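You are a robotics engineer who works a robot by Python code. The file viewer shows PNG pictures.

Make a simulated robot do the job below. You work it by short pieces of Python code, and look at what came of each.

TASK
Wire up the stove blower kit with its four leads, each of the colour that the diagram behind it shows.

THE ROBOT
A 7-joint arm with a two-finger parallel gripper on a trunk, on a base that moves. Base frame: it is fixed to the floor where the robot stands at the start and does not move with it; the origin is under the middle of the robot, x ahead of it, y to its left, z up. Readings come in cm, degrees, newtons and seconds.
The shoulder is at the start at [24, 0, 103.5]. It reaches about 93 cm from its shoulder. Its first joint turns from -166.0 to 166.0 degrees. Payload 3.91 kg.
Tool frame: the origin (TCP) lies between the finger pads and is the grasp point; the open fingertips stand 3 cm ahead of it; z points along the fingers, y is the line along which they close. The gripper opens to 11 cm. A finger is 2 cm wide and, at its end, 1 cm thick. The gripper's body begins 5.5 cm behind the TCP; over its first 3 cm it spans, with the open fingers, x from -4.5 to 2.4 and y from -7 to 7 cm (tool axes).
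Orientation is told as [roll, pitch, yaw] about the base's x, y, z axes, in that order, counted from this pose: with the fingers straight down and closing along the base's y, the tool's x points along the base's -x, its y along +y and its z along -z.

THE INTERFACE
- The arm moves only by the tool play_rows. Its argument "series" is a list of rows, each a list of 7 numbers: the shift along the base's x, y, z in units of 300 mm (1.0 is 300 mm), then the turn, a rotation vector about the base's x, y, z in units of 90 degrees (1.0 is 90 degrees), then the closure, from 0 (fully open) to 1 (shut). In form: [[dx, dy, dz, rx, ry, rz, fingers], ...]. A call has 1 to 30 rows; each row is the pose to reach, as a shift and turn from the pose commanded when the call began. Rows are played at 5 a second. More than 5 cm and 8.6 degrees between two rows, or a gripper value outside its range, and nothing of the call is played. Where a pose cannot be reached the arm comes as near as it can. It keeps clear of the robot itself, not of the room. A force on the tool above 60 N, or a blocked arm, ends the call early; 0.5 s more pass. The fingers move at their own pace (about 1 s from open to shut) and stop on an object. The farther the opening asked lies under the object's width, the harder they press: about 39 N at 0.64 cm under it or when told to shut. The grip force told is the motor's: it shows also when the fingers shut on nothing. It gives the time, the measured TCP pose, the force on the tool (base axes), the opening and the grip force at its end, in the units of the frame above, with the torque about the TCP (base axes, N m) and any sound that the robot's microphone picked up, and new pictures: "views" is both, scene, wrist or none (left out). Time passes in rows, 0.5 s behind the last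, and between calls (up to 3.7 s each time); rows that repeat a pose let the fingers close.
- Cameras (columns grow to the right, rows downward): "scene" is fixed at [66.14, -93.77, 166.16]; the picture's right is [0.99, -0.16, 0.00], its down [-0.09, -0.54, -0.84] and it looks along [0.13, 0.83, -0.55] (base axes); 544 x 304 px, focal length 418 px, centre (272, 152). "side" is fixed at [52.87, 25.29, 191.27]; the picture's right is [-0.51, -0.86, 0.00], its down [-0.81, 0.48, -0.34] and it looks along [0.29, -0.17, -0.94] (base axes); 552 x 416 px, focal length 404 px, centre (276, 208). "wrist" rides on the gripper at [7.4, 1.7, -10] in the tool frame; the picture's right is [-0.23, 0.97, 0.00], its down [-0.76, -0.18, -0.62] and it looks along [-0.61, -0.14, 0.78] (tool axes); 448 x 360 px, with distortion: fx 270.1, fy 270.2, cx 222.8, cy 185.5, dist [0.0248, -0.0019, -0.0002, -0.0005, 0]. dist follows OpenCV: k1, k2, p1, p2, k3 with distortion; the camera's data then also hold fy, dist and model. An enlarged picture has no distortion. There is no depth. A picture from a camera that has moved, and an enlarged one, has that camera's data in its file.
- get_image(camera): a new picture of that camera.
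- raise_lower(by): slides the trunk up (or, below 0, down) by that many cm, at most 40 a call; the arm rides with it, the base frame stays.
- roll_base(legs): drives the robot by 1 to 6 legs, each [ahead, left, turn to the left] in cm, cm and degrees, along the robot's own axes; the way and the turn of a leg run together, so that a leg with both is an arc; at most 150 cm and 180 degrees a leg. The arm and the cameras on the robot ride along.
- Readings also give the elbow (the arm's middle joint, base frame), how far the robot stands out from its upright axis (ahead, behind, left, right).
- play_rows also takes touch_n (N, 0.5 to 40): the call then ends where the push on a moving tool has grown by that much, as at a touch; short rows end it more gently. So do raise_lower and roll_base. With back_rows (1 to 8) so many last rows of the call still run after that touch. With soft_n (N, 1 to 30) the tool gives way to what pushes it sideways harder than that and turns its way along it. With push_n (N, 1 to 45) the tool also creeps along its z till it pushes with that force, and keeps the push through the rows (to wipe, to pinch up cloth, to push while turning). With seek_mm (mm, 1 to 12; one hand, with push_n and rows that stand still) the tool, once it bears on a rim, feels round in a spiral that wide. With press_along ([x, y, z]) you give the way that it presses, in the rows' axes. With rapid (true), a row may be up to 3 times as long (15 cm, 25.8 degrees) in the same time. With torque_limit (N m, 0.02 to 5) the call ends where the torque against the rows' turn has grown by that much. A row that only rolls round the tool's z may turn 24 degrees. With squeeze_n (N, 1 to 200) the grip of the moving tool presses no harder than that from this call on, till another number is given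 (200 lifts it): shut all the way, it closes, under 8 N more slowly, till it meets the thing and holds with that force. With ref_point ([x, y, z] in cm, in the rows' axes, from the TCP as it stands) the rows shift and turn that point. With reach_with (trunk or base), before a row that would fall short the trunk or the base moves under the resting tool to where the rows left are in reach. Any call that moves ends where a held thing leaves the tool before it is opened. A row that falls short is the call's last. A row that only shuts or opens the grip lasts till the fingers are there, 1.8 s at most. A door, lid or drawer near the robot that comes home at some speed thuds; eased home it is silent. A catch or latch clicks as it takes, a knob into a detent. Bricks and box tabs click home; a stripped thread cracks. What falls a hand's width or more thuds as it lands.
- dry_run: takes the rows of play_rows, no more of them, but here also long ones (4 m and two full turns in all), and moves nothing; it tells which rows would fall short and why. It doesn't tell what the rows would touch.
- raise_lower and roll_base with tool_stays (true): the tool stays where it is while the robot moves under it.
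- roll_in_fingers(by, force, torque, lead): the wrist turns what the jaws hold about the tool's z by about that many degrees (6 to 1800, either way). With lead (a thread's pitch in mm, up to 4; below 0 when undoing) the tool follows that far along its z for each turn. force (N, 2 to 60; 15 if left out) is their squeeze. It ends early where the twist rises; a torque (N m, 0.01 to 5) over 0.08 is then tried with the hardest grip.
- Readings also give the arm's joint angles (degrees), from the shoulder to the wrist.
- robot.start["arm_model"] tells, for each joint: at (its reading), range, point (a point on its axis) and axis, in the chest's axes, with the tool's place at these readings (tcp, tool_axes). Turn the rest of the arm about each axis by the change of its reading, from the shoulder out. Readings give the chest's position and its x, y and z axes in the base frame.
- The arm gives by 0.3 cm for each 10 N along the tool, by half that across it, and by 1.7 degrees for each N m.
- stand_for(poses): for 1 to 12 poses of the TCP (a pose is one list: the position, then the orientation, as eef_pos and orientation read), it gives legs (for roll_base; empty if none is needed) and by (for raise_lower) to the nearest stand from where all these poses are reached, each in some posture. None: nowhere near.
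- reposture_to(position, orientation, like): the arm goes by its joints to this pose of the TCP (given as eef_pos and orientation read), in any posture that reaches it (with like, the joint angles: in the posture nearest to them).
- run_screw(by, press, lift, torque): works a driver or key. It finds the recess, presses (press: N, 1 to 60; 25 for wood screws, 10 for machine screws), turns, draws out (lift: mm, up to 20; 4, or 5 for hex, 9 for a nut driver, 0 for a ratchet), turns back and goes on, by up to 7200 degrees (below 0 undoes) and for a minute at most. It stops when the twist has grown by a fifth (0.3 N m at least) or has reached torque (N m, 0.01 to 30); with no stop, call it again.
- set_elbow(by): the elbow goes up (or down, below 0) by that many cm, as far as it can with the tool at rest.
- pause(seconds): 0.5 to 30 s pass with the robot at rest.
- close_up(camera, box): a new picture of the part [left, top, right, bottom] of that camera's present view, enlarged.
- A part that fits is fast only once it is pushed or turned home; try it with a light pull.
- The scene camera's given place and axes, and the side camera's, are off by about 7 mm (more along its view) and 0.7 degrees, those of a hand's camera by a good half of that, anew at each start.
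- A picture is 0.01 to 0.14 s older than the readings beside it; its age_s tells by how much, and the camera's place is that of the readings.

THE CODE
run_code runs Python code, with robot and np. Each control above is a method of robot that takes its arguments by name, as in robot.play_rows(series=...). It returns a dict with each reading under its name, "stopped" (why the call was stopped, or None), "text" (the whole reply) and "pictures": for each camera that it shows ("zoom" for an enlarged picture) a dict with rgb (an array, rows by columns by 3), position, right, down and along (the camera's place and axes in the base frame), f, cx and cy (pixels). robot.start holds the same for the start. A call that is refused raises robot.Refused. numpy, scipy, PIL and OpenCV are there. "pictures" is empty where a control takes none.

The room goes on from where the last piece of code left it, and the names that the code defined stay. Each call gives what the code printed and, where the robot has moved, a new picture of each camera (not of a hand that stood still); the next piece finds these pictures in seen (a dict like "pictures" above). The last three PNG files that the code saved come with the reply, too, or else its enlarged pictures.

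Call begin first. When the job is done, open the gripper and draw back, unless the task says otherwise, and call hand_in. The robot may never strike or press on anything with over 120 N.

Request:
begin()

```text
The code runs in /workdir/runs/start0.
clock: 0.0
eef_pos: [51.1, 42.79, 113.44]
orientation: [-0.1, -0.1, 0.0]
contact_force: [0.5, 0.0, 0.2]
ft_torque: [0.02, 0.01, 0.01]
grip_width: 11.04
grasp_force: 0.0
joint angles: [-11.8, 114.6, -70.3, 81.5, -66.7, 111.3, -77.8]
elbow: [54.74, 9.88, 119.34]
trunk travel left (down, up): [-55.0, 13.2]
robot x, y, heading: [0.11, -0.15, 0.0]
stands out: [61.9, 34.0, 49.8, 34.0]
chest position: [14.08, -0.06, 103.5]
chest axes: [[1.0, 0.0, 0.0], [0.0, 1.0, 0.0], [0.0, 0.0, 1.0]]
at 0 s; pictures: scene, wrist, side
```

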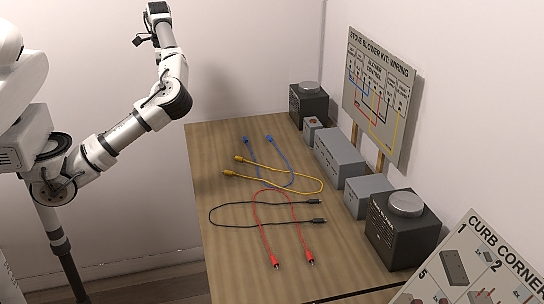

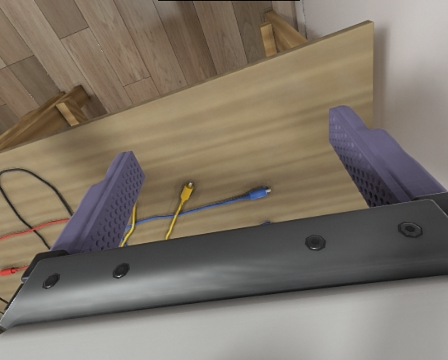

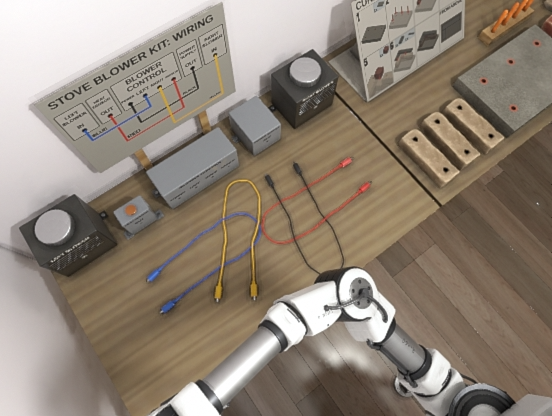

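```python
print(robot.start.keys())
print(robot.start['arm_model'])
for k,v in robot.start['pictures'].items():
    print(k,{a:b for a,b in v.items() if a!='rgb'})
r=robot.close_up(camera='side',box=[20,0,250,173])
r=robot.close_up(camera='side',box=[100,80,300,240])
r=robot.close_up(camera='scene',box=[270,70,450,280])
```

```text
dict_keys(['stopped', 'text', 'clock', 'eef_pos', 'orientation', 'contact_force', 'ft_torque', 'grip_width', 'grasp_force', 'joint angles', 'elbow', 'trunk travel left (down, up)', 'robot x, y, heading', 'stands out', 'chest position', 'chest axes', 'pictures', 'arm_model'])
{'at': [-11.84, 114.64, -70.3, 81.55, -66.74, 111.35, -77.85], 'range': [[-164.0, 164.0], [-66.0, 124.0], [-147.0, 147.0], [2.0, 147.0], [-164.0, 164.0], [-115.0, 115.0], [-172.0, 172.0]], 'point': [[10.0, 0.0, 10.0], [10.0, 0.0, 0.0], [19.61, 2.01, 4.5], [40.86, 9.86, 16.09], [41.87, 20.54, 21.59], [37.06, 42.82, 30.51], [37.06, 42.82, 23.51]], 'axis': [[0.0, 0.0, -1.0], [0.2052, -0.9787, 0.0], [0.8896, 0.1865, 0.417], [-0.315, -0.4105, 0.8557], [-0.1964, 0.9103, 0.3644], [-0.9775, -0.2111, 0.0003], [-0.0004, 0.0003, -1.0]], 'slides': [False, False, False, False, False, False, False], 'tcp': [37.05, 42.83, 10.01], 'tool_axes': [[-1.0, -0.0005, 0.0004], [-0.0005, 1.0, 0.0003], [-0.0004, 0.0003, -1.0]]}
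scene {'position': array([ 66.14, -93.77, 166.16]), 'right': array([ 0.9875, -0.1574,  0.    ]), 'down': array([-0.086 , -0.5394, -0.8377]), 'along': array([ 0.1318,  0.8272, -0.5462]), 'f': 417.6, 'cx': 272.0, 'cy': 152.0, 'age_s': 0.055}
wrist {'position': array([ 43.68,  44.68, 123.5 ]), 'right': array([ 2.281e-01,  9.737e-01, -8.000e-04]), 'down': array([ 0.7617, -0.1779,  0.6231]), 'along': array([ 0.6065, -0.1427, -0.7822]), 'f': 270.1, 'cx': 222.8, 'cy': 185.5, 'fy': 270.2, 'dist': array([ 0.0248, -0.0019, -0.0002, -0.0005,  0.    ]), 'model': 'radial', 'age_s': 0.022}
side {'position': array([ 52.87,  25.29, 191.27]), 'right': array([-0.5092, -0.8607,  0.    ]), 'down': array([-0.8096,  0.4789, -0.3395]), 'along': array([ 0.2922, -0.1728, -0.9406]), 'f': 404.1, 'cx': 276.0, 'cy': 208.0, 'age_s': 0.096}
at 0 s; pictures: 002_zoom.png, 003_zoom.png, 004_zoom.png
```

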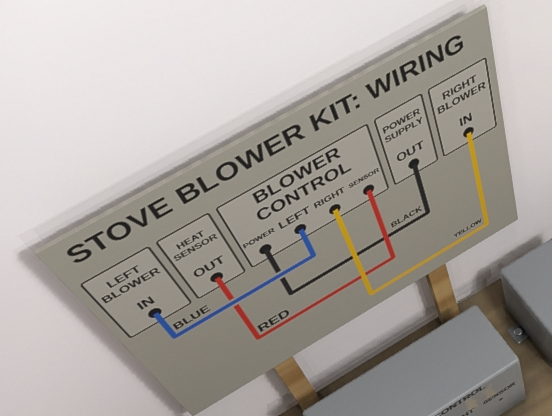

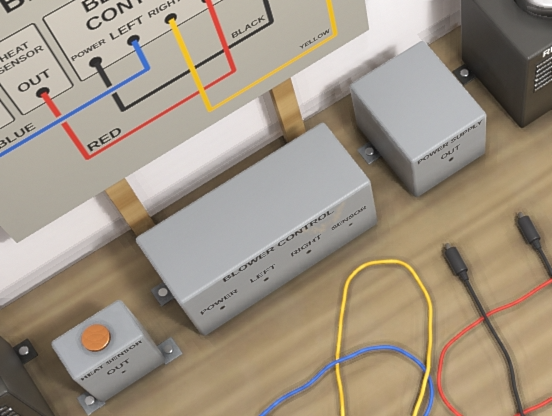

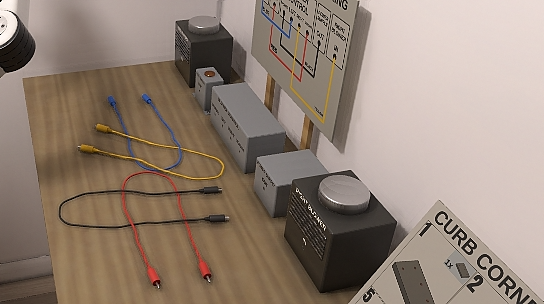

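```python
r=robot.close_up(camera='side',box=[135,245,275,325])
r=robot.close_up(camera='side',box=[255,140,385,215])
r=robot.close_up(camera='scene',box=[200,120,350,280])
```

```text
at 0 s; pictures: 005_zoom.png, 006_zoom.png, 007_zoom.png
```

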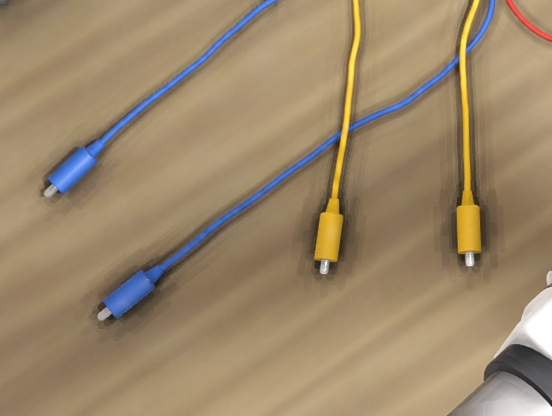

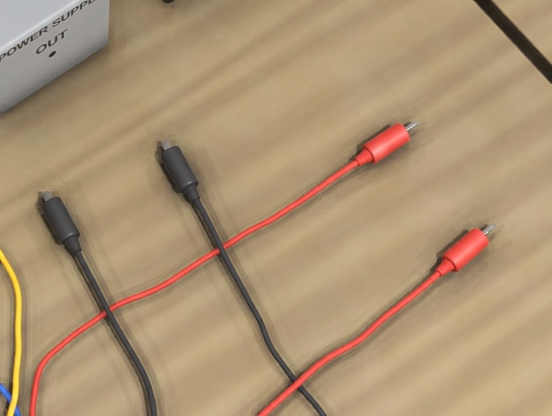

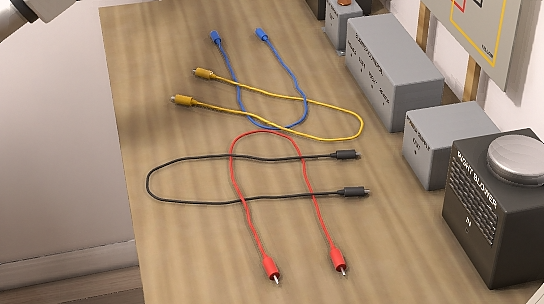

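```python
import cv2
from PIL import Image
from scipy.spatial.transform import Rotation as Rot
np.set_printoptions(precision=2,suppress=True,linewidth=150)
def ray(p,u,v):
    f=p['f'];fy=p.get('fy',f)
    if 'dist' in p and p['dist'] is not None:
        K=np.array([[f,0,p['cx']],[0,fy,p['cy']],[0,0,1]])
        x,y=cv2.undistortPoints(np.array([[[u,v]]],float),K,np.array(p['dist'],float))[0,0]
    else:
        x=(u-p['cx'])/f;y=(v-p['cy'])/fy
    d=np.array(p['along'])+x*np.array(p['right'])+y*np.array(p['down'])
    return np.array(p['position'],float),d/np.linalg.norm(d)
def tri(rays):
    A=np.zeros((3,3));b=np.zeros(3)
    for o,d in rays:
        M=np.eye(3)-np.outer(d,d);A+=M;b+=M@o
    X=np.linalg.solve(A,b)
    return X,[float(np.round(np.linalg.norm(np.cross(X-o,d)),2)) for o,d in rays]
def onplane(p,u,v,val,ax=2):
    o,d=ray(p,u,v);return o+d*(val-o[ax])/d[ax]
def proj(p,X):
    d=np.array(X)-p['position']
    z=d@p['along'];return np.array([p['cx']+p['f']*(d@p['right'])/z,p['cy']+p.get('fy',p['f'])*(d@p['down'])/z])
S0=robot.start['pictures']['scene'];D0=robot.start['pictures']['side'];W0=robot.start['pictures']['wrist']
pts={'blue1':((153,276),(244.5,140)),'blue2':((167.5,307.5),(245,140)),
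}
z5=robot.close_up(camera='side',box=[135,245,275,325])['pictures']['zoom']
z6=robot.close_up(camera='side',box=[255,140,385,215])['pictures']['zoom']
z7=robot.close_up(camera='scene',box=[200,120,350,280])['pictures']['zoom']
print({a:b for a,b in z7.items() if a!='rgb'})
for n,za,a,b in [('blueA',z5,(72,169),(262,35)),('blueB',z5,(128,294),(216,38)),('yelA',z5,(328,236),(203,73)),('yelB',z5,(469,229),(183,100)),
  ('blkA',z6,(59,220),(347,154)),('blkB',z6,(179,169),(354,191)),('redA',z6,(387,143),(338,259)),('redB',z6,(465,249),(271,267))]:
    print(n,tri([ray(za,*a),ray(z7,*b)]))
```

```text
{'position': array([ 66.14, -93.77, 166.16]), 'right': array([ 0.99, -0.16,  0.  ]), 'down': array([-0.09, -0.54, -0.84]), 'along': array([ 0.13,  0.83, -0.55]), 'f': 793.5, 'cx': 266.3, 'cy': 60.8, 'age_s': 0.055}
blueA (array([87.17, 43.76, 81.76]), [0.01, 0.01])
blueB (array([77.66, 44.08, 81.73]), [0.07, 0.07])
yelA (array([73.94, 30.66, 82.51]), [0.07, 0.07])
yelB (array([69.53, 22.25, 82.73]), [0.0, 0.0])
blkA (array([94.9 ,  2.8 , 82.95]), [0.08, 0.08])
blkB (array([93.8 , -6.24, 83.25]), [0.14, 0.14])
redA (array([ 88.04, -19.63,  83.62]), [0.1, 0.1])
redB (array([ 78.69, -19.69,  83.71]), [0.1, 0.1])
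at 0 s; pictures: 008_zoom.png, 009_zoom.png, 010_zoom.png
```

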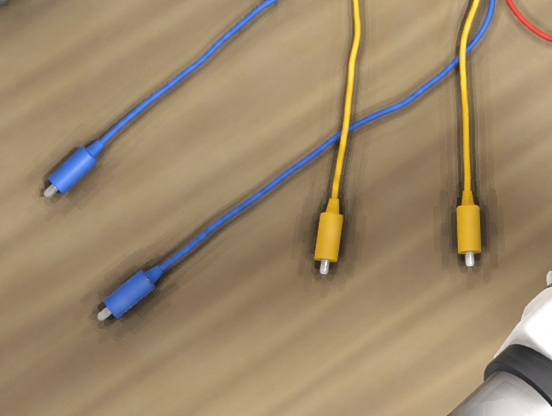

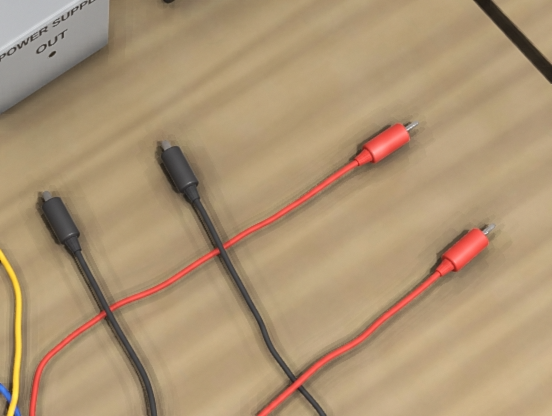

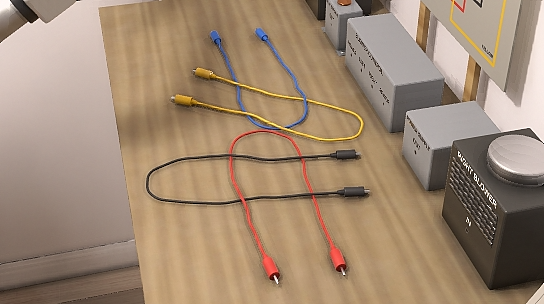

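```python
zs1=robot.close_up(camera='side',box=[10,180,170,300])['pictures']['zoom']
zs2=robot.close_up(camera='side',box=[220,40,350,160])['pictures']['zoom']
zc1=robot.close_up(camera='scene',box=[275,75,385,205])['pictures']['zoom']
```

```text
at 0 s; pictures: 011_zoom.png, 012_zoom.png, 013_zoom.png
```

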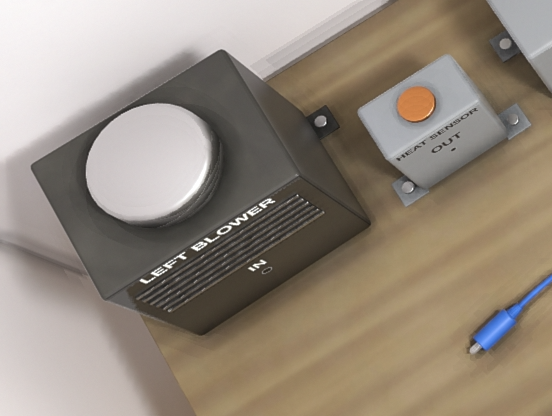

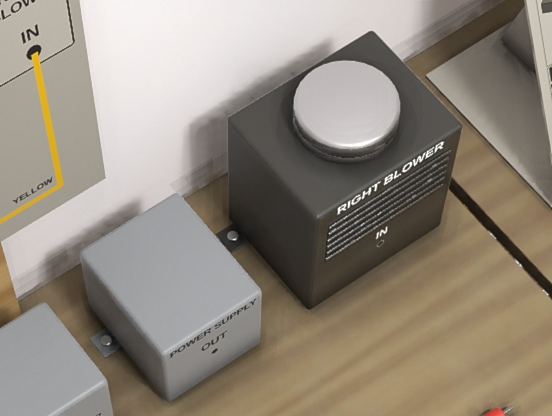

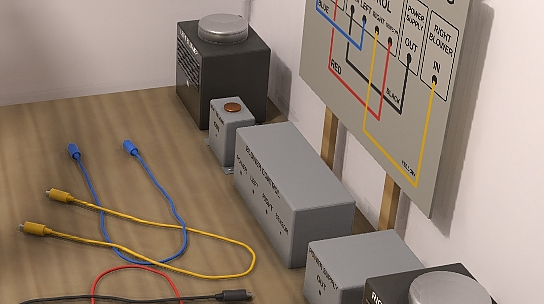

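```python
zs3=robot.close_up(camera='side',box=[100,80,300,240])['pictures']['zoom']
zc2=robot.close_up(camera='scene',box=[270,70,450,280])['pictures']['zoom']
for n,za,a,zb,b in [('power',zs3,(222,308),zc1,(241,174)),('left',zs3,(266,280),zc1,(254,194)),('right',zs3,(308,252),zc1,(266,214)),('sensor',zs3,(350,224),zc1,(281,236)),
  ('supply',zs2,(214,351),zc1,(321,292)),('heat',zs1,(453,149),zc1,(216,136)),('rblow',zs2,(380,244),zc2,(305,250)),
  ('ctrl top front L',zs3,(138,237),zc1,(238,127)),('ctrl top back R',zs3,(325,123),zc1,(354,204)),('ctrl top front R',zs3,(371,190),zc1,(293,213)),('ctrl bottom front R',zs3,(377,228),zc1,(289,268)),
  ('rb top front L',zs2,(317,217),zc2,(291,181)),('rb top front R',zs2,(461,126),zc2,(333,236)),('rb bot front L',zs2,(309,308),zc2,(284,236))]:
    print(n,tri([ray(za,*a),ray(zb,*b)]))
for u,v in [(267,270),(203,334),(370,224)]: print(onplane(zs1,u,v,81.5),onplane(zs1,u,v,85))
for u,v in [(184,124),(210,300)]: print('edge',onplane(S0,u,v,82))
```

```text
power (array([101.86,  27.78,  85.42]), [0.17, 0.17])
left (array([102.42,  22.22,  85.36]), [0.15, 0.15])
right (array([102.84,  16.74,  85.55]), [0.26, 0.26])
sensor (array([103.45,  11.17,  85.62]), [0.26, 0.26])
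supply (array([104.59,  -2.33,  86.38]), [0.1, 0.1])
heat (array([100.77,  39.94,  85.19]), [0.18, 0.18])
rblow (array([106.45, -20.17,  86.19]), [0.1, 0.1])
ctrl top front L (array([105.03,  31.21,  93.78]), [3.9, 3.9])
ctrl top back R (array([112.39,   8.61,  91.84]), [0.33, 0.33])
ctrl top front R (array([103.4 ,   8.12,  91.45]), [0.09, 0.09])
ctrl bottom front R (array([103.64,   8.24,  82.  ]), [0.17, 0.17])
rb top front L (array([105.45, -12.66,  96.55]), [0.41, 0.41])
rb top front R (array([107.08, -27.34,  96.53]), [0.25, 0.25])
rb bot front L (array([105.7 , -12.69,  82.71]), [0.24, 0.24])
[100.88  57.49  81.5 ] [99.35 56.46 85.  ]
[98.61 63.75 81.5 ] [97.16 62.52 85.  ]
[100.2   48.88  81.5 ] [98.69 48.13 85.  ]
edge [54.03 60.2  82.  ]
edge [ 61.62 -27.95  82.  ]
at 0 s; pictures: 014_zoom.png, 015_zoom.png
```

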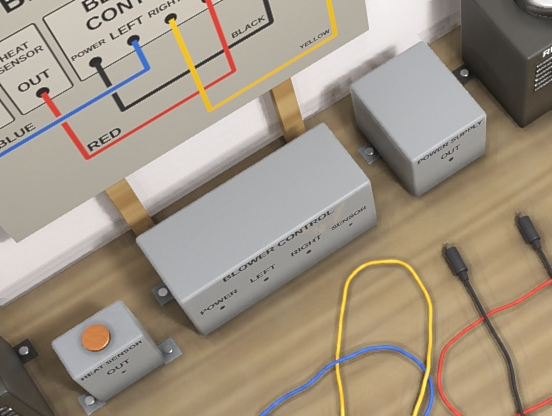

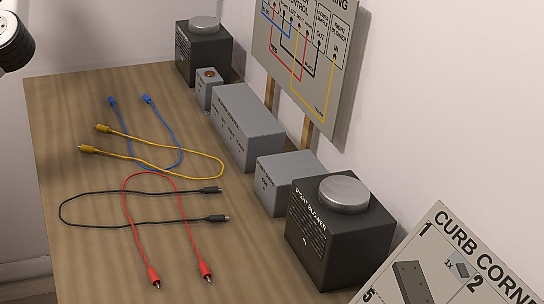

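```python
R0=np.diag([-1.,1,-1])
def Rof(o): return Rot.from_euler('xyz',o,degrees=True).as_matrix()@R0
def oof(R): return Rot.from_matrix(R@R0.T).as_euler('xyz',degrees=True)
AM=robot.start['arm_model']
qa=np.array(AM['at']);PT=np.array(AM['point']);AX=np.array(AM['axis']);AX/=np.linalg.norm(AX,axis=1)[:,None];RG=np.array(AM['range'])
def fk(q,chest=np.zeros(3),Rc=np.eye(3)):
    R=np.eye(3);t=np.zeros(3);P=[]
    for i in range(7):
        P.append(R@PT[i]+t)
        Ri=Rot.from_rotvec(AX[i]*np.radians(q[i]-qa[i])).as_matrix()
        t=R@(PT[i]-Ri@PT[i])+t;R=R@Ri
    p=R@np.array(AM['tcp'])+t;Rt=R@np.array(AM['tool_axes']).T
    return Rc@p+chest,Rc@Rt,np.array(P)@Rc.T+chest
print(fk(np.zeros(7)))
last=robot.start
def show(r):
    print('pos',r['eef_pos'],'ori',r['orientation'],'F',r['contact_force'],'T',r['ft_torque'],'w',r['grip_width'],'g',r['grasp_force'],'stop',r['stopped'])
    print('   q',r['joint angles'],'elbow',r['elbow'],'chest',r['chest position'],'t',r['clock'])
poses=[[96,56.2,87.5,0,-30,5.5],[103,-20.4,87.5,0,-30,5.5],[87.2,42,84.5,0,-30,95],[77.7,42,84.5,0,-30,95],[74.5,30,84.5,0,-30,150],[70.5,21.5,84.5,0,-30,150],[88,-18,84.5,0,-30,-85],[78.7,-18,84.5,0,-30,-85]]
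r=robot.stand_for(poses=poses);print(r['text'])
print(robot.start['text'])
```

```text
(array([ 10.  ,  -0.01, -92.5 ]), array([[-1.,  0.,  0.],
       [ 0.,  1., -0.],
       [-0., -0., -1.]]), array([[ 10.  ,   0.  ,  10.  ],
       [ 10.  ,   0.  ,   0.  ],
       [ 10.  ,  -0.  , -10.8 ],
       [ 13.53,  -0.01, -36.  ],
       [ 10.  ,  -0.01, -47.53],
       [ 10.  ,  -0.01, -72.  ],
       [ 10.  ,  -0.01, -79.  ]]))
legs: [[22.5, 15.0, 0.0]]
by: 0.0
clock: 0.0
eef_pos: [51.1, 42.79, 113.44]
orientation: [-0.1, -0.1, 0.0]
contact_force: [0.5, 0.0, 0.2]
ft_torque: [0.02, 0.01, 0.01]
grip_width: 11.04
grasp_force: 0.0
joint angles: [-11.8, 114.6, -70.3, 81.5, -66.7, 111.3, -77.8]
elbow: [54.74, 9.88, 119.34]
trunk travel left (down, up): [-55.0, 13.2]
robot x, y, heading: [0.11, -0.15, 0.0]
stands out: [61.9, 34.0, 49.8, 34.0]
chest position: [14.08, -0.06, 103.5]
chest axes: [[1.0, 0.0, 0.0], [0.0, 1.0, 0.0], [0.0, 0.0, 1.0]]
at 0 s; pictures: scene, wrist, side
```

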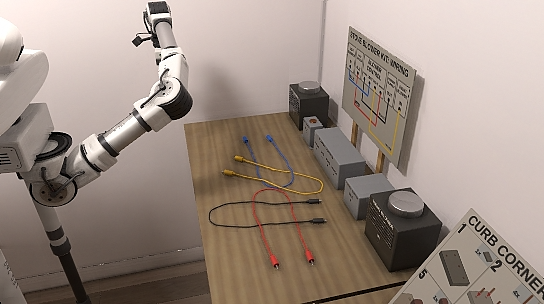

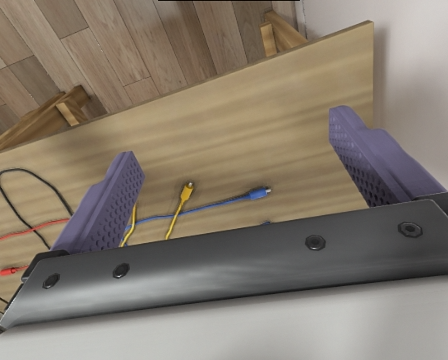

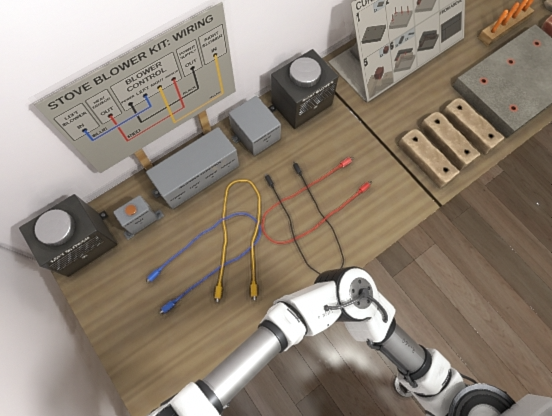

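```python
print('corner',onplane(W0,373,21,81.5),'edge',onplane(W0,5,145,81.5),'side',onplane(W0,373,120,81.5))
for u,v in [(80,85),(57,100),(240,12),(262,25),(300,15),(297,2),(305,30)]: print((u,v),onplane(W0,u,v,0))
for u,v in [(30,280),(195,250),(45,298),(200,270)]: print('wallfoot',(u,v),onplane(S0,u,v,0))
print('corner scene/side',tri([ray(S0,184,124),ray(W0,373,21)]))
r=robot.close_up(camera='wrist',box=[0,0,448,200])
r=robot.close_up(camera='side',box=[330,200,552,416])
r=robot.close_up(camera='side',box=[200,165,320,260])
```

```text
corner [53.66 62.76 81.5 ] edge [58.75  1.94 81.5 ] side [68.42 64.38 81.5 ]
(80, 85) [ 68.95 -26.96   0.  ]
(57, 100) [ 72.77 -41.01   0.  ]
(240, 12) [58.01 48.03  0.  ]
(262, 25) [64.2  55.67  0.  ]
(300, 15) [64.32 70.38  0.  ]
(297, 2) [59.9  69.48  0.  ]
(305, 30) [69.88 72.07  0.  ]
wallfoot (30, 280) [-30.46  62.07   0.  ]
wallfoot (195, 250) [50.38 69.45  0.  ]
wallfoot (45, 298) [-20.01  49.64   0.  ]
wallfoot (200, 270) [52.82 55.2   0.  ]
corner scene/side (array([53.86, 63.21, 80.39]), [0.07, 0.07])
at 0 s; pictures: 018_zoom.png, 019_zoom.png, 020_zoom.png
```

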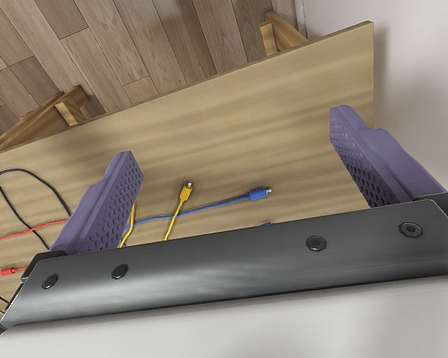

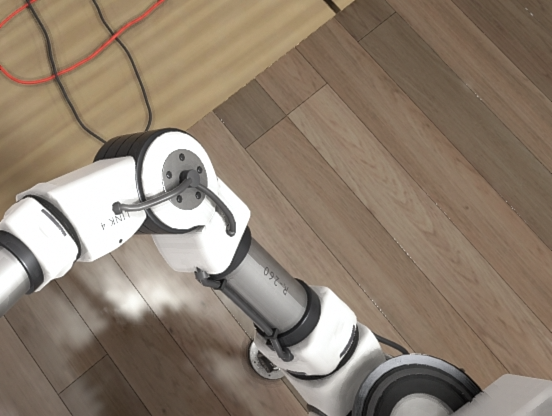

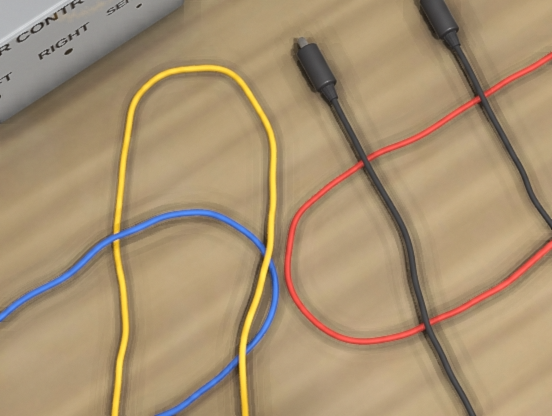

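```python
from scipy.optimize import least_squares
def ik(p,R,q0,chest,Rc=np.eye(3),w=0.002):
    def res(q):
        pp,RR,P=fk(q,chest,Rc)
        return np.r_[pp-p,Rot.from_matrix(RR@R.T).as_rotvec()*30,w*(q-q0)]
    s=least_squares(res,np.clip(q0,RG[:,0]+1.1,RG[:,1]-1.1),bounds=(RG[:,0]+1,RG[:,1]-1))
    return s.x,np.linalg.norm(s.fun[:6])
ch=np.array([14+18,15,113.5])
rng=np.random.default_rng(0)
poses=[[96,56.2,87.5,0,-30,5.5],[100,17,87.5,0,-30,5.5],[103,-20.4,87.5,0,-30,5.5],[87.2,42,84.5,0,-30,95],[77.7,42,84.5,0,-30,95],[74.5,30,84.5,0,-30,150],[70.5,21.5,84.5,0,-30,150],[88,-18,84.5,0,-30,-85],[78.7,-18,84.5,0,-30,-85],[93,2,84.5,0,-30,0]]
for P in poses:
    print(P)
    for q3 in [-130,-100,-70,70,100,130]:
        best=None
        for q5,q6,q7 in [(-60,80,-60),(60,80,60),(-60,80,100),(60,80,-100)]:
            q0=np.array([0,90,q3,80,q5,q6,q7.__float__()])
            def res(x):
                q=np.r_[x[:2],q3,x[2:]]
                pp,RR,_=fk(q,ch);return np.r_[pp-P[:3],Rot.from_matrix(RR@Rof(P[3:]).T).as_rotvec()*30]
            idx=[0,1,3,4,5,6]
            s=least_squares(res,q0[idx],bounds=(RG[idx,0],RG[idx,1]),max_nfev=40)
            if s.cost<0.01:
                best=np.r_[s.x[:2],q3,s.x[2:]];break
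        if best is not None: print('   ',np.round(best),'elbow',np.round(fk(best,ch)[2][3]))
```

```text
[96, 56.2, 87.5, 0, -30, 5.5]
    [ -13.  109. -130.   79.  -95.   53.  -88.] elbow [ 75.  25. 123.]
    [  -3.   88. -100.   79. -120.   75.  -96.] elbow [ 78.  21. 112.]
    [  -5.   64.  -70.   79. -148.   92. -113.] elbow [75. 21. 99.]
[100, 17, 87.5, 0, -30, 5.5]
    [  37.  119. -130.  107. -108.   32. -103.] elbow [ 70.  -3. 129.]
    [  52.   87. -100.  107. -121.   63. -122.] elbow [ 67. -11. 111.]
    [  49.   50.  -70.  107. -144.   91. -148.] elbow [63. -4. 91.]
    [-51.  50.  70. 107. 147.  94. 140.] elbow [62. 35. 91.]
    [-55.  87. 100. 107. -57. -67. -66.] elbow [ 66.  42. 111.]
    [-40. 119. 130. 107. -71. -36. -86.] elbow [ 69.  34. 129.]
[103, -20.4, 87.5, 0, -30, 5.5]
    [  62.  106. -130.   70.  -46.   32.  160.] elbow [ 61. -15. 121.]
    [  70.   88. -100.   70.  -84.   50.  172.] elbow [ 57. -18. 112.]
    [  69.   68.  -70.   70. -113.   70.  169.] elbow [ 57. -15. 101.]
    [  3.  68.  70.  70. 147.  89. 111.] elbow [ 76.  10. 101.]
    [  1.  88. 100.  70. -61. -74. -83.] elbow [ 78.  11. 112.]
    [  9. 106. 130.  70. -88. -55. -89.] elbow [ 76.   7. 121.]
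[87.2, 42, 84.5, 0, -30, 95]
    [  18.  113. -130.  103.  -39.   24.  128.] elbow [ 75.   7. 125.]
    [  32.   82. -100.  103.  -87.   55.  152.] elbow [ 74.  -1. 108.]
    [  29.   47.  -70.  103. -113.   89.  146.] elbow [68.  5. 90.]
    [-72.  82. 100. 103. 124. 100.  53.] elbow [ 56.  48. 108.]
    [-58. 113. 130. 103.  97.  69.  41.] elbow [ 62.  42. 125.]
[77.7, 42, 84.5, 0, -30, 95]
    [  19.  117. -130.  121.  -66.   14.  159.] elbow [ 74.   7. 128.]
    [  38.   76. -100.  121. -101.   60.  167.] elbow [ 72.  -4. 104.]
    [  33.   31.  -70.  121. -125.  101.  150.] elbow [60.  7. 83.]
    [-87.  76. 100. 121. 131. 108.  54.] elbow [ 47.  50. 104.]
    [-68. 117. 130. 121. 105.  67.  33.] elbow [ 57.  45. 128.]
[74.5, 30, 84.5, 0, -30, 150]
    [  29.  116. -130.  116.  -36.   46.   72.] elbow [ 72.   1. 127.]
    [  46.   78. -100.  116.  -76.   81.   98.] elbow [ 69.  -8. 105.]
    [-56. 116. 130. 116.  70.  74. -12.] elbow [ 63.  41. 127.]
[70.5, 21.5, 84.5, 0, -30, 150]
    [  43.  118. -130.  126.  -42.   46.   68.] elbow [ 68.  -6. 129.]
    [  64.   72. -100.  126.  -80.   91.   94.] elbow [ 60. -14. 102.]
    [-48. 118. 130. 126.  67.  69. -25.] elbow [ 66.  37. 129.]
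[88, -18, 84.5, 0, -30, -85]
    [  64.  112. -130.  100. -103.   62.  -56.] elbow [ 60. -15. 125.]
    [  77.   82. -100.  100. -128.   92.  -69.] elbow [ 53. -19. 108.]
    [  74.   50.  -70.  100. -162.  111.  -97.] elbow [ 53. -11.  91.]
    [ -21.   50.   70.  100.  119.   83. -160.] elbow [70. 22. 91.]
    [ -24.   82.  100.  100.   95.   52. -171.] elbow [ 76.  26. 108.]
    [ -10.  112.  130.  100.   54.   21. -156.] elbow [ 76.  18. 125.]
[78.7, -18, 84.5, 0, -30, -85]
    [  75.  116. -130.  116. -110.   61.  -48.] elbow [ 53. -16. 127.]
    [  92.   78. -100.  116. -134.   97.  -71.] elbow [ 44. -20. 105.]
    [ -23.   36.   70.  116.  130.   94. -165.] elbow [64. 21. 85.]
    [-28.  78. 100. 116. -71. -57.  -7.] elbow [ 75.  28. 105.]
    [-10. 116. 130. 116.  92.  15. 161.] elbow [ 75.  18. 127.]
[93, 2, 84.5, 0, -30, 0]
    [  60.  116. -130.  116. -122.   28. -102.] elbow [ 61. -12. 127.]
    [  77.   78. -100.  116. -126.   64. -134.] elbow [ 53. -18. 105.]
    [  73.   37.  -70.  116. -147.   93. -165.] elbow [52. -5. 85.]
    [-38.  37.  70. 116. 163. 102. 136.] elbow [62. 26. 85.]
    [-42.  78. 100. 116. -45. -80. -79.] elbow [ 70.  36. 105.]
    [ -24.  116.  130.  116.  -59.  -46. -107.] elbow [ 73.  26. 127.]
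at 0 s; pictures: none, as the robot has not moved
```

```python
grip=0.0
def upd(r):
    global last
    last=r;return r
def cur(): return np.array(last['eef_pos'],float),Rof(last['orientation'])
def mkrows(way,g=None,step=3.0,astep=6.0,start=None):
    p0,Rs=cur() if start is None else start
    g=grip if g is None else g
    rows=[];pa,Ra=p0,Rs
    for pb,Rb in way:
        pb=np.array(pb,float)
        if Rb is None: Rb=Ra
        elif np.ndim(Rb)==1: Rb=Rof(Rb)
        rv=Rot.from_matrix(Rb@Ra.T).as_rotvec()
        n=int(max(1,np.ceil(np.linalg.norm(pb-pa)/step),np.ceil(np.degrees(np.linalg.norm(rv))/astep)))
        for i in range(1,n+1):
            p=pa+(pb-pa)*i/n;R=Rot.from_rotvec(rv*i/n).as_matrix()@Ra
            rows.append((p,R))
        pa,Ra=pb,Rb
    return rows
def torows(L,p0,Rs,g):
    return [[*map(float,(p-p0)/30),*map(float,Rot.from_matrix(R@Rs.T).as_rotvec(degrees=True)/90),float(g)] for p,R in L]
def go(way,step=3.0,astep=6.0,hold=1,quiet=False,**kw):
    L=mkrows(way,step=step,astep=astep);L+= [L[-1]]*hold
    p0,Rs=cur()
    while L:
        c,L=L[:26],L[26:]
        r=upd(robot.play_rows(series=torows(c,p0,Rs,grip),**kw))
        if r['stopped']: break
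        p0,Rs=c[-1]
    if not quiet or r['stopped']: show(r)
    return r
def dry(way,step=3.0,astep=6.0):
    L=mkrows(way,step=step*2,astep=astep*2)[:30]
    print(robot.dry_run(series=torows(L,*cur(),grip))['text'])
def fingers(g,n=1,**kw):
    global grip
    grip=g
    r=upd(robot.play_rows(series=[[0,0,0,0,0,0,float(g)]]*n,**kw));show(r);return r
upd(robot.raise_lower(by=10));show(last)
dry([([58,5,120],[0,-20,0])])
go([([58,5,120],[0,-20,0])])
print(last['text'])
```

```text
pos [51.07, 42.91, 123.39] ori [-0.1, 0.0, 0.0] F [-0.6, 0.1, 0.0] T [-0.02, 0.0, 0.02] w 11.04 g 0.0 stop None
   q [-11.9, 114.7, -70.3, 81.4, -66.7, 111.4, -77.9] elbow [55.19, 9.95, 129.37] chest [14.16, 0.11, 113.39] t 1.8
every row is in reach
pos [57.99, 4.91, 119.95] ori [-0.1, -20.0, 0.2] F [0.2, 0.4, 0.5] T [-0.04, -0.02, 0.03] w 11.04 g 0.1 stop None
   q [61.7, 109.0, -50.2, 128.2, -69.1, 101.3, -105.5] elbow [42.41, -28.1, 126.99] chest [14.15, 0.12, 113.41] t 4.9
clock: 4.9
eef_pos: [57.99, 4.91, 119.95]
orientation: [-0.1, -20.0, 0.2]
contact_force: [0.2, 0.4, 0.5]
ft_torque: [-0.04, -0.02, 0.03]
grip_width: 11.04
grasp_force: 0.1
joint angles: [61.7, 109.0, -50.2, 128.2, -69.1, 101.3, -105.5]
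elbow: [42.41, -28.1, 126.99]
joints allow a turn about the tool's z of: [80.0, -70.0]
trunk travel left (down, up): [-65.0, 3.2]
robot x, y, heading: [0.11, -0.15, 0.0]
stands out: [60.3, 34.0, 34.0, 34.6]
chest position: [14.15, 0.12, 113.41]
chest axes: [[1.0, 0.0001, -0.0001], [-0.0001, 1.0, -0.0002], [0.0001, 0.0002, 1.0]]
at 5 s; pictures: scene, wrist, side
```

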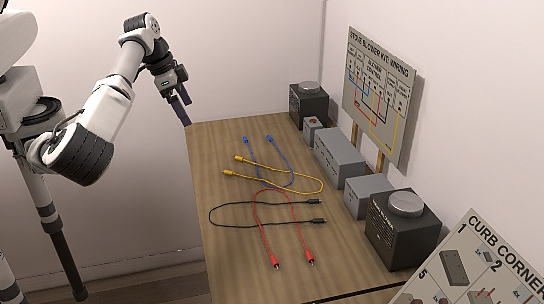

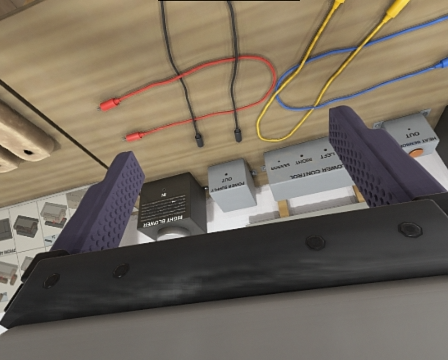

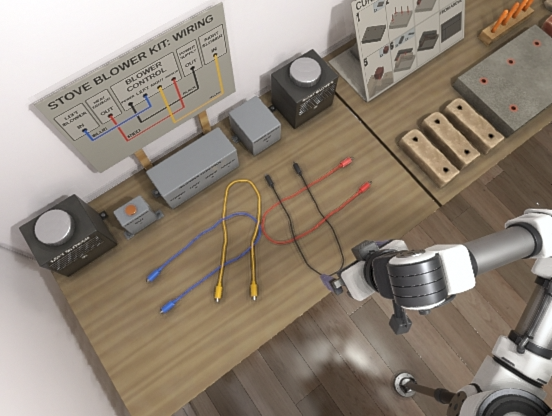

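```python
print(onplane(seen['side'],405,383,0),onplane(seen['side'],405,383,30),onplane(seen['side'],405,383,60))
r=robot.close_up(camera='side',box=[340,290,552,416])
r=robot.close_up(camera='scene',box=[0,60,230,304])
```

```text
[ 14.01 -16.95  -0.  ] [ 20.11 -10.32  30.  ] [26.2 -3.7 60. ]
at 5 s; pictures: 025_zoom.png, 026_zoom.png
```

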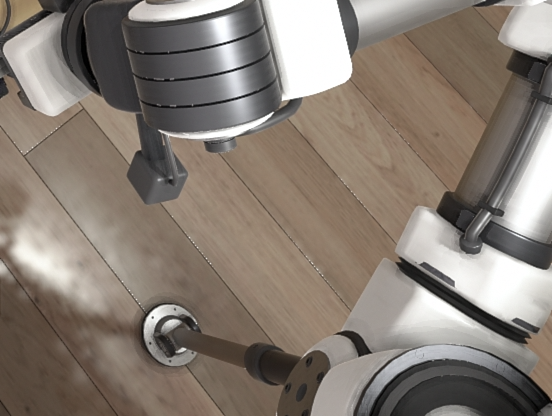

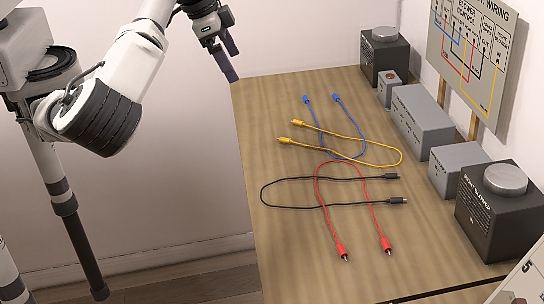

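```python
chest=np.array(last['chest position'])
q,e=ik(np.array([64,5,118.]),Rof([0,-25,5]),np.array([60,105,-100,115,70,-65,60.]),chest)
print(q,e,fk(q,chest)[2][3])
try:
    upd(robot.reposture_to(position=[64,5,118],orientation=[0,-25,5],like=[float(x) for x in q]));show(last)
except robot.Refused as ex: print(ex)
```

```text
[ 66.31 115.25 -60.37 125.77 105.41 -85.14  63.12] 0.0005563745863932234 [ 39.74 -27.78 130.34]
pos [63.97, 5.21, 117.95] ori [0.2, -25.2, 5.1] F [-0.4, -0.2, -0.1] T [0.01, 0.0, 0.02] w 11.04 g 0.1 stop None
   q [64.5, 112.8, -59.8, 125.7, 103.6, -87.6, 63.9] elbow [40.48, -28.08, 129.03] chest [13.9, 0.07, 113.43] t 10.4
at 10 s; pictures: scene, wrist, side
```

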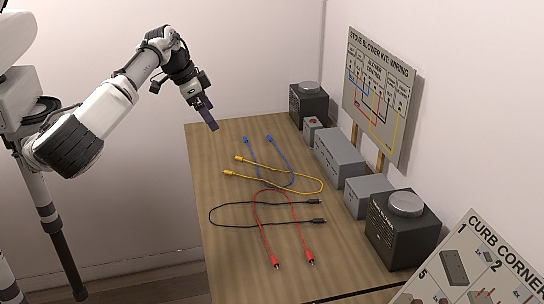

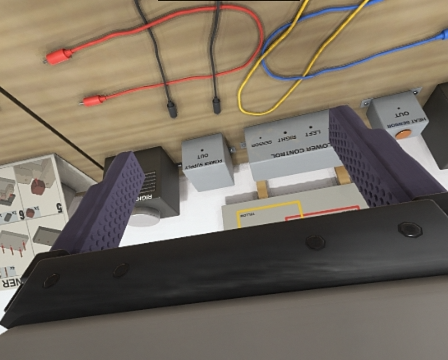

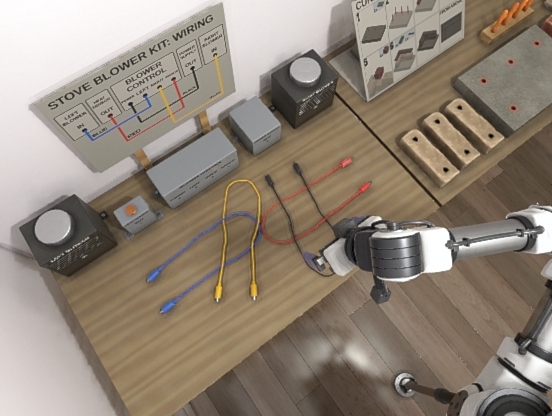

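```python
upd(robot.roll_base(legs=[[17,15,0]]));print(last['text'])
```

```text
clock: 12.5
eef_pos: [80.65, 20.57, 117.9]
orientation: [0.1, -25.3, 5.3]
contact_force: [0.2, -0.2, 0.6]
ft_torque: [0.0, 0.0, -0.02]
grip_width: 11.04
grasp_force: 0.0
joint angles: [64.6, 112.8, -59.8, 125.7, 103.6, -87.6, 63.8]
elbow: [57.63, -12.8, 129.27]
trunk travel left (down, up): [-64.9, 3.3]
robot x, y, heading: [16.85, 15.47, 0.4]
stands out: [66.7, 34.0, 34.0, 34.6]
chest position: [30.83, 15.37, 113.5]
chest axes: [[1.0, 0.0031, -0.0003], [-0.0031, 1.0, -0.0003], [0.0003, 0.0003, 1.0]]
at 13 s; pictures: scene, wrist, side
```

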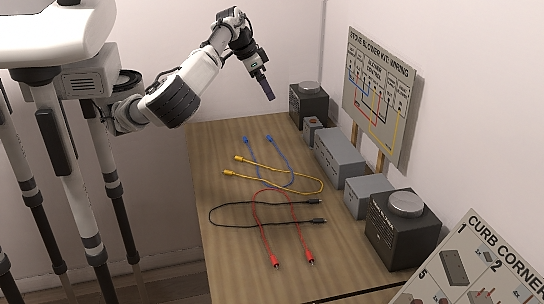

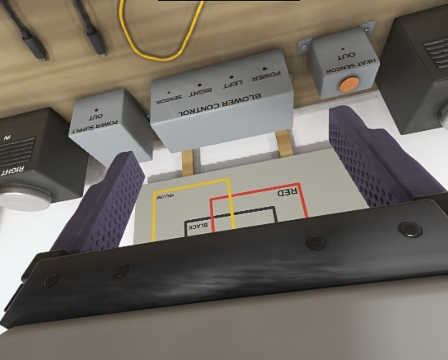

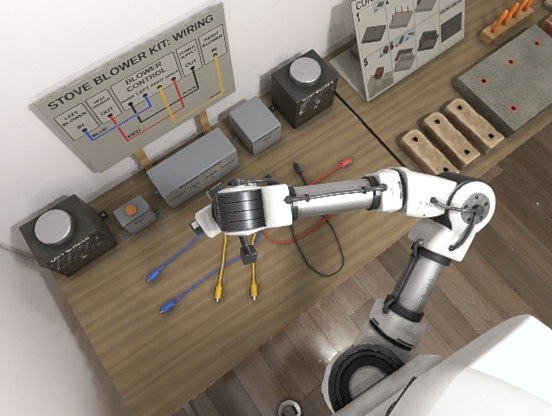

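```python
CAMP=np.array([7.4,1.7,-10.])
W=seen['wrist'];p,R=cur()
print(R.T@(W['position']-p), R.T@W['right'],R.T@W['down'],R.T@W['along'])
ALONG=np.array([-0.61,-0.14,0.78])
def lookpose(T,o,k):
    R=Rof(o);return np.array(T)-k*(R@ALONG),o
def zoomat(X,half=40,W=None):
    W=W or robot.get_image(camera='wrist')['pictures']['wrist']
    u,v=proj(W,X)
    hw=half*448/360
    u=np.clip(u,hw,448-hw);v=np.clip(v,half,360-half)
    r=robot.close_up(camera='wrist',box=[int(u-hw),int(v-half),int(u+hw),int(v+half)])
    return r['pictures']['zoom']
go([([90,17,93],[0,-30,5.5])])
z=zoomat([102.6,19.5,85.5],80)
print({a:b for a,b in z.items() if a!='rgb'})
z=zoomat([102.8,16.7,85.5],30)
```

```text
[  7.23   1.57 -10.01] [-0.23  0.97 -0.  ] [-0.76 -0.18 -0.62] [-0.61 -0.14  0.78]
pos [90.42, 16.93, 93.14] ori [0.2, -29.7, 5.4] F [0.5, 0.5, 0.4] T [0.02, 0.0, -0.01] w 11.04 g 0.1 stop None
   q [61.7, 91.2, -94.7, 124.8, 61.9, -70.4, 63.5] elbow [60.9, -14.76, 113.93] chest [30.83, 15.38, 113.51] t 14.9
{'position': array([78.98, 17.63, 98.11]), 'right': array([0.1 , 0.99, 0.12]), 'down': array([ 0.37, -0.15,  0.92]), 'along': array([ 0.92, -0.05, -0.38]), 'f': 607.5, 'cx': 159.8, 'cy': 253.9, 'age_s': 0.022}
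at 15 s; pictures: scene, wrist, side, 033_zoom.png, 035_zoom.png
```

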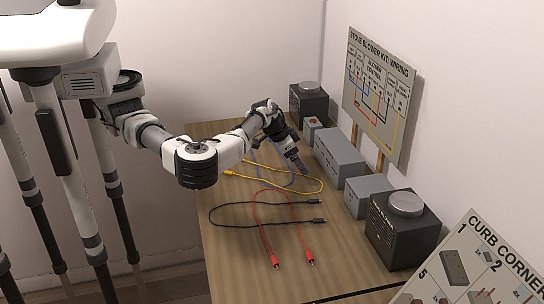

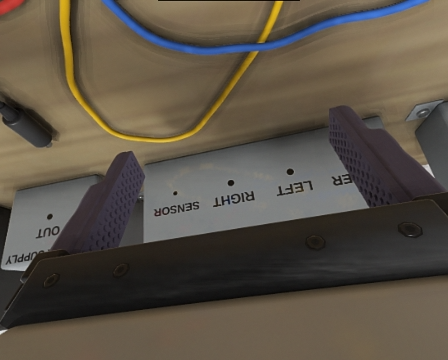

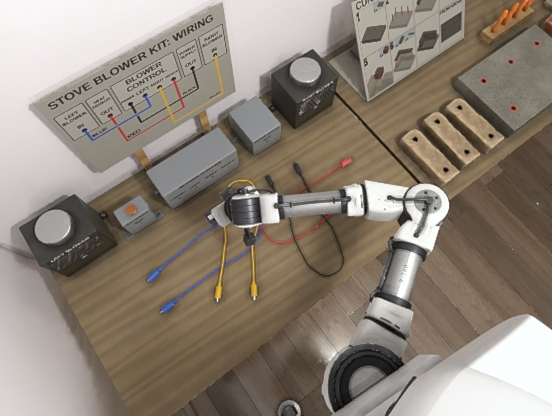

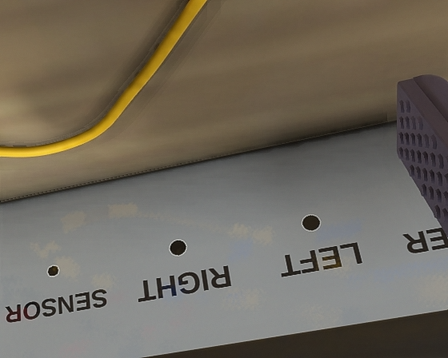

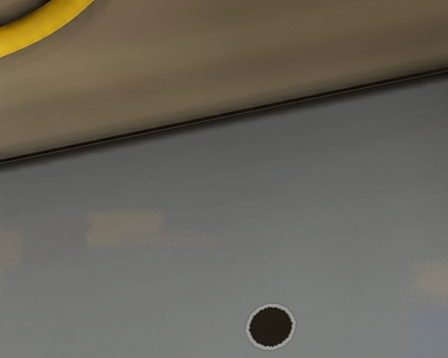

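```python
def blobs(img,minA=6,maxA=6000,thr=0.55):
    g=cv2.cvtColor(np.ascontiguousarray(img),cv2.COLOR_RGB2GRAY).astype(np.float32)
    k=max(15,int(np.sqrt(maxA)*1.5))|1
    bg=cv2.morphologyEx(g,cv2.MORPH_CLOSE,cv2.getStructuringElement(cv2.MORPH_ELLIPSE,(k,k)))
    bg=cv2.medianBlur(np.clip(bg,0,255).astype(np.uint8),5).astype(np.float32)
    m=(g<thr*bg).astype(np.uint8)
    cs,hh=cv2.findContours(m,cv2.RETR_EXTERNAL,cv2.CHAIN_APPROX_NONE)
    out=[]
    for c in cs:
        A=cv2.contourArea(c)
        if A<minA or A>maxA or len(c)<6: continue
        (x,y),(a,b),an=cv2.fitEllipse(c)
        if min(a,b)<1: continue
        mm=np.zeros_like(m);cv2.drawContours(mm,[c],-1,1,-1)
        fill=(m*mm).sum()/mm.sum()
        if fill>0.93 and abs(A/(np.pi*a*b/4)-1)<0.06 and max(a,b)/min(a,b)<2.2: out.append((x,y,a,b))
    return out
obs=[]
def campose(r,z):
    return dict(p=np.array(r['eef_pos']),R=Rof(r['orientation']),z={a:b for a,b in z.items() if a!='rgb'})
SOCK={'left':np.array([102.4,22.2,85.4]),'right':np.array([102.8,16.7,85.5]),'sensor':np.array([103.45,11.2,85.6]),'power':np.array([101.9,27.8,85.4]),'supply':np.array([104.6,-2.3,86.4]),
'heat':np.array([100.8,39.9,85.2]),'rblow':np.array([106.45,-20.2,86.2]),'lblow':np.array([99.3,56.4,85.])}
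Wa=seen['wrist']
go([([88,21,99],[0,-5,-20])])
Wb=robot.get_image(camera='wrist')['pictures']['wrist']
print(blobs(Wa['rgb'],6,150));print(blobs(Wb['rgb'],4,150))
```

```text
pos [87.76, 20.93, 98.87] ori [-0.1, -5.5, -20.1] F [-0.4, 0.6, 0.0] T [0.0, 0.01, -0.02] w 11.04 g 0.1 stop None
   q [48.7, 95.6, -85.1, 112.4, 91.7, -92.0, 84.2] elbow [66.92, -9.17, 117.37] chest [30.77, 15.29, 113.62] t 16.5
[(230.44776916503906, 182.43032836914062, 5.297053337097168, 5.6018452644348145), (289.74981689453125, 171.5, 5.343979835510254, 6.274925231933594)]
[]
at 17 s; pictures: scene, wrist, side
```

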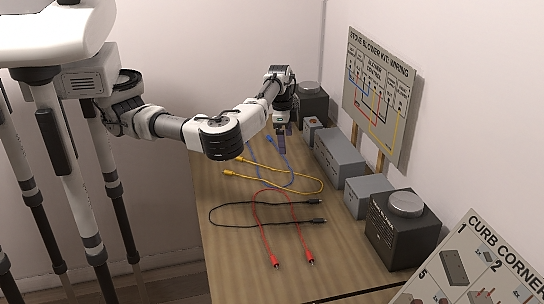

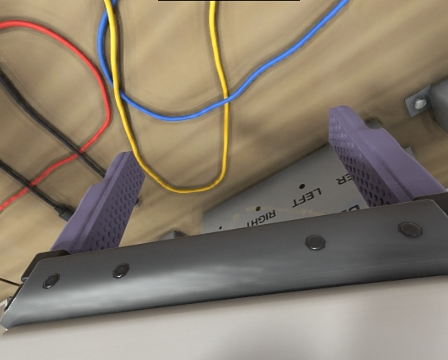

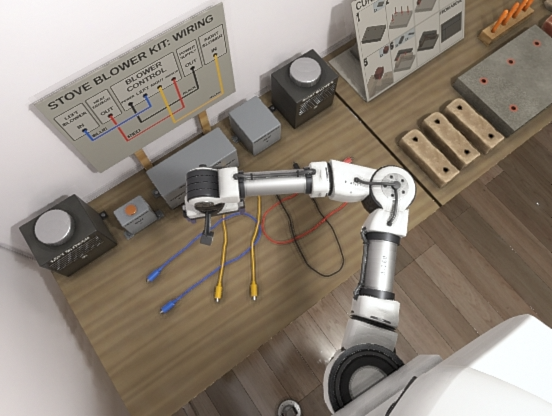

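```python
print(tri([ray(Wa,230.4,182.4),ray(Wb,258,209)]),tri([ray(Wa,289.7,171.5),ray(Wb,302,186)]))
for i in range(3):
    upd(robot.pause(seconds=0.5));show(last)
    W=robot.get_image(camera='wrist')['pictures']['wrist'];print(repr(W['position'].tolist()),W['along'].tolist())
```

```text
(array([101.32,  17.03,  88.86]), [0.06, 0.06]) (array([100.73,  22.28,  88.88]), [0.02, 0.02])
pos [87.76, 20.93, 98.84] ori [-0.1, -5.5, -20.0] F [-0.1, 0.1, -0.7] T [0.02, 0.01, 0.0] w 11.04 g 0.2 stop None
   q [48.7, 95.6, -85.1, 112.4, 91.6, -91.9, 84.1] elbow [66.92, -9.17, 117.37] chest [30.76, 15.29, 113.62] t 17.0
[80.49, 25.58, 108.17] [0.5881, -0.3668, -0.7208]
pos [87.76, 20.93, 98.84] ori [-0.1, -5.5, -20.0] F [0.4, 0.1, 1.8] T [0.0, 0.0, 0.01] w 11.04 g 0.1 stop None
   q [48.7, 95.6, -85.1, 112.4, 91.6, -91.9, 84.1] elbow [66.92, -9.17, 117.37] chest [30.76, 15.29, 113.62] t 17.5
[80.48, 25.58, 108.17] [0.5883, -0.3664, -0.7208]
pos [87.76, 20.93, 98.84] ori [-0.1, -5.5, -20.0] F [-0.1, 0.5, 0.0] T [0.04, 0.02, 0.01] w 11.04 g 0.0 stop None
   q [48.7, 95.6, -85.1, 112.4, 91.6, -91.9, 84.1] elbow [66.92, -9.17, 117.37] chest [30.76, 15.29, 113.62] t 18.0
[80.48, 25.58, 108.17] [0.5883, -0.3665, -0.7208]
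at 18 s; pictures: scene, wrist, side
```

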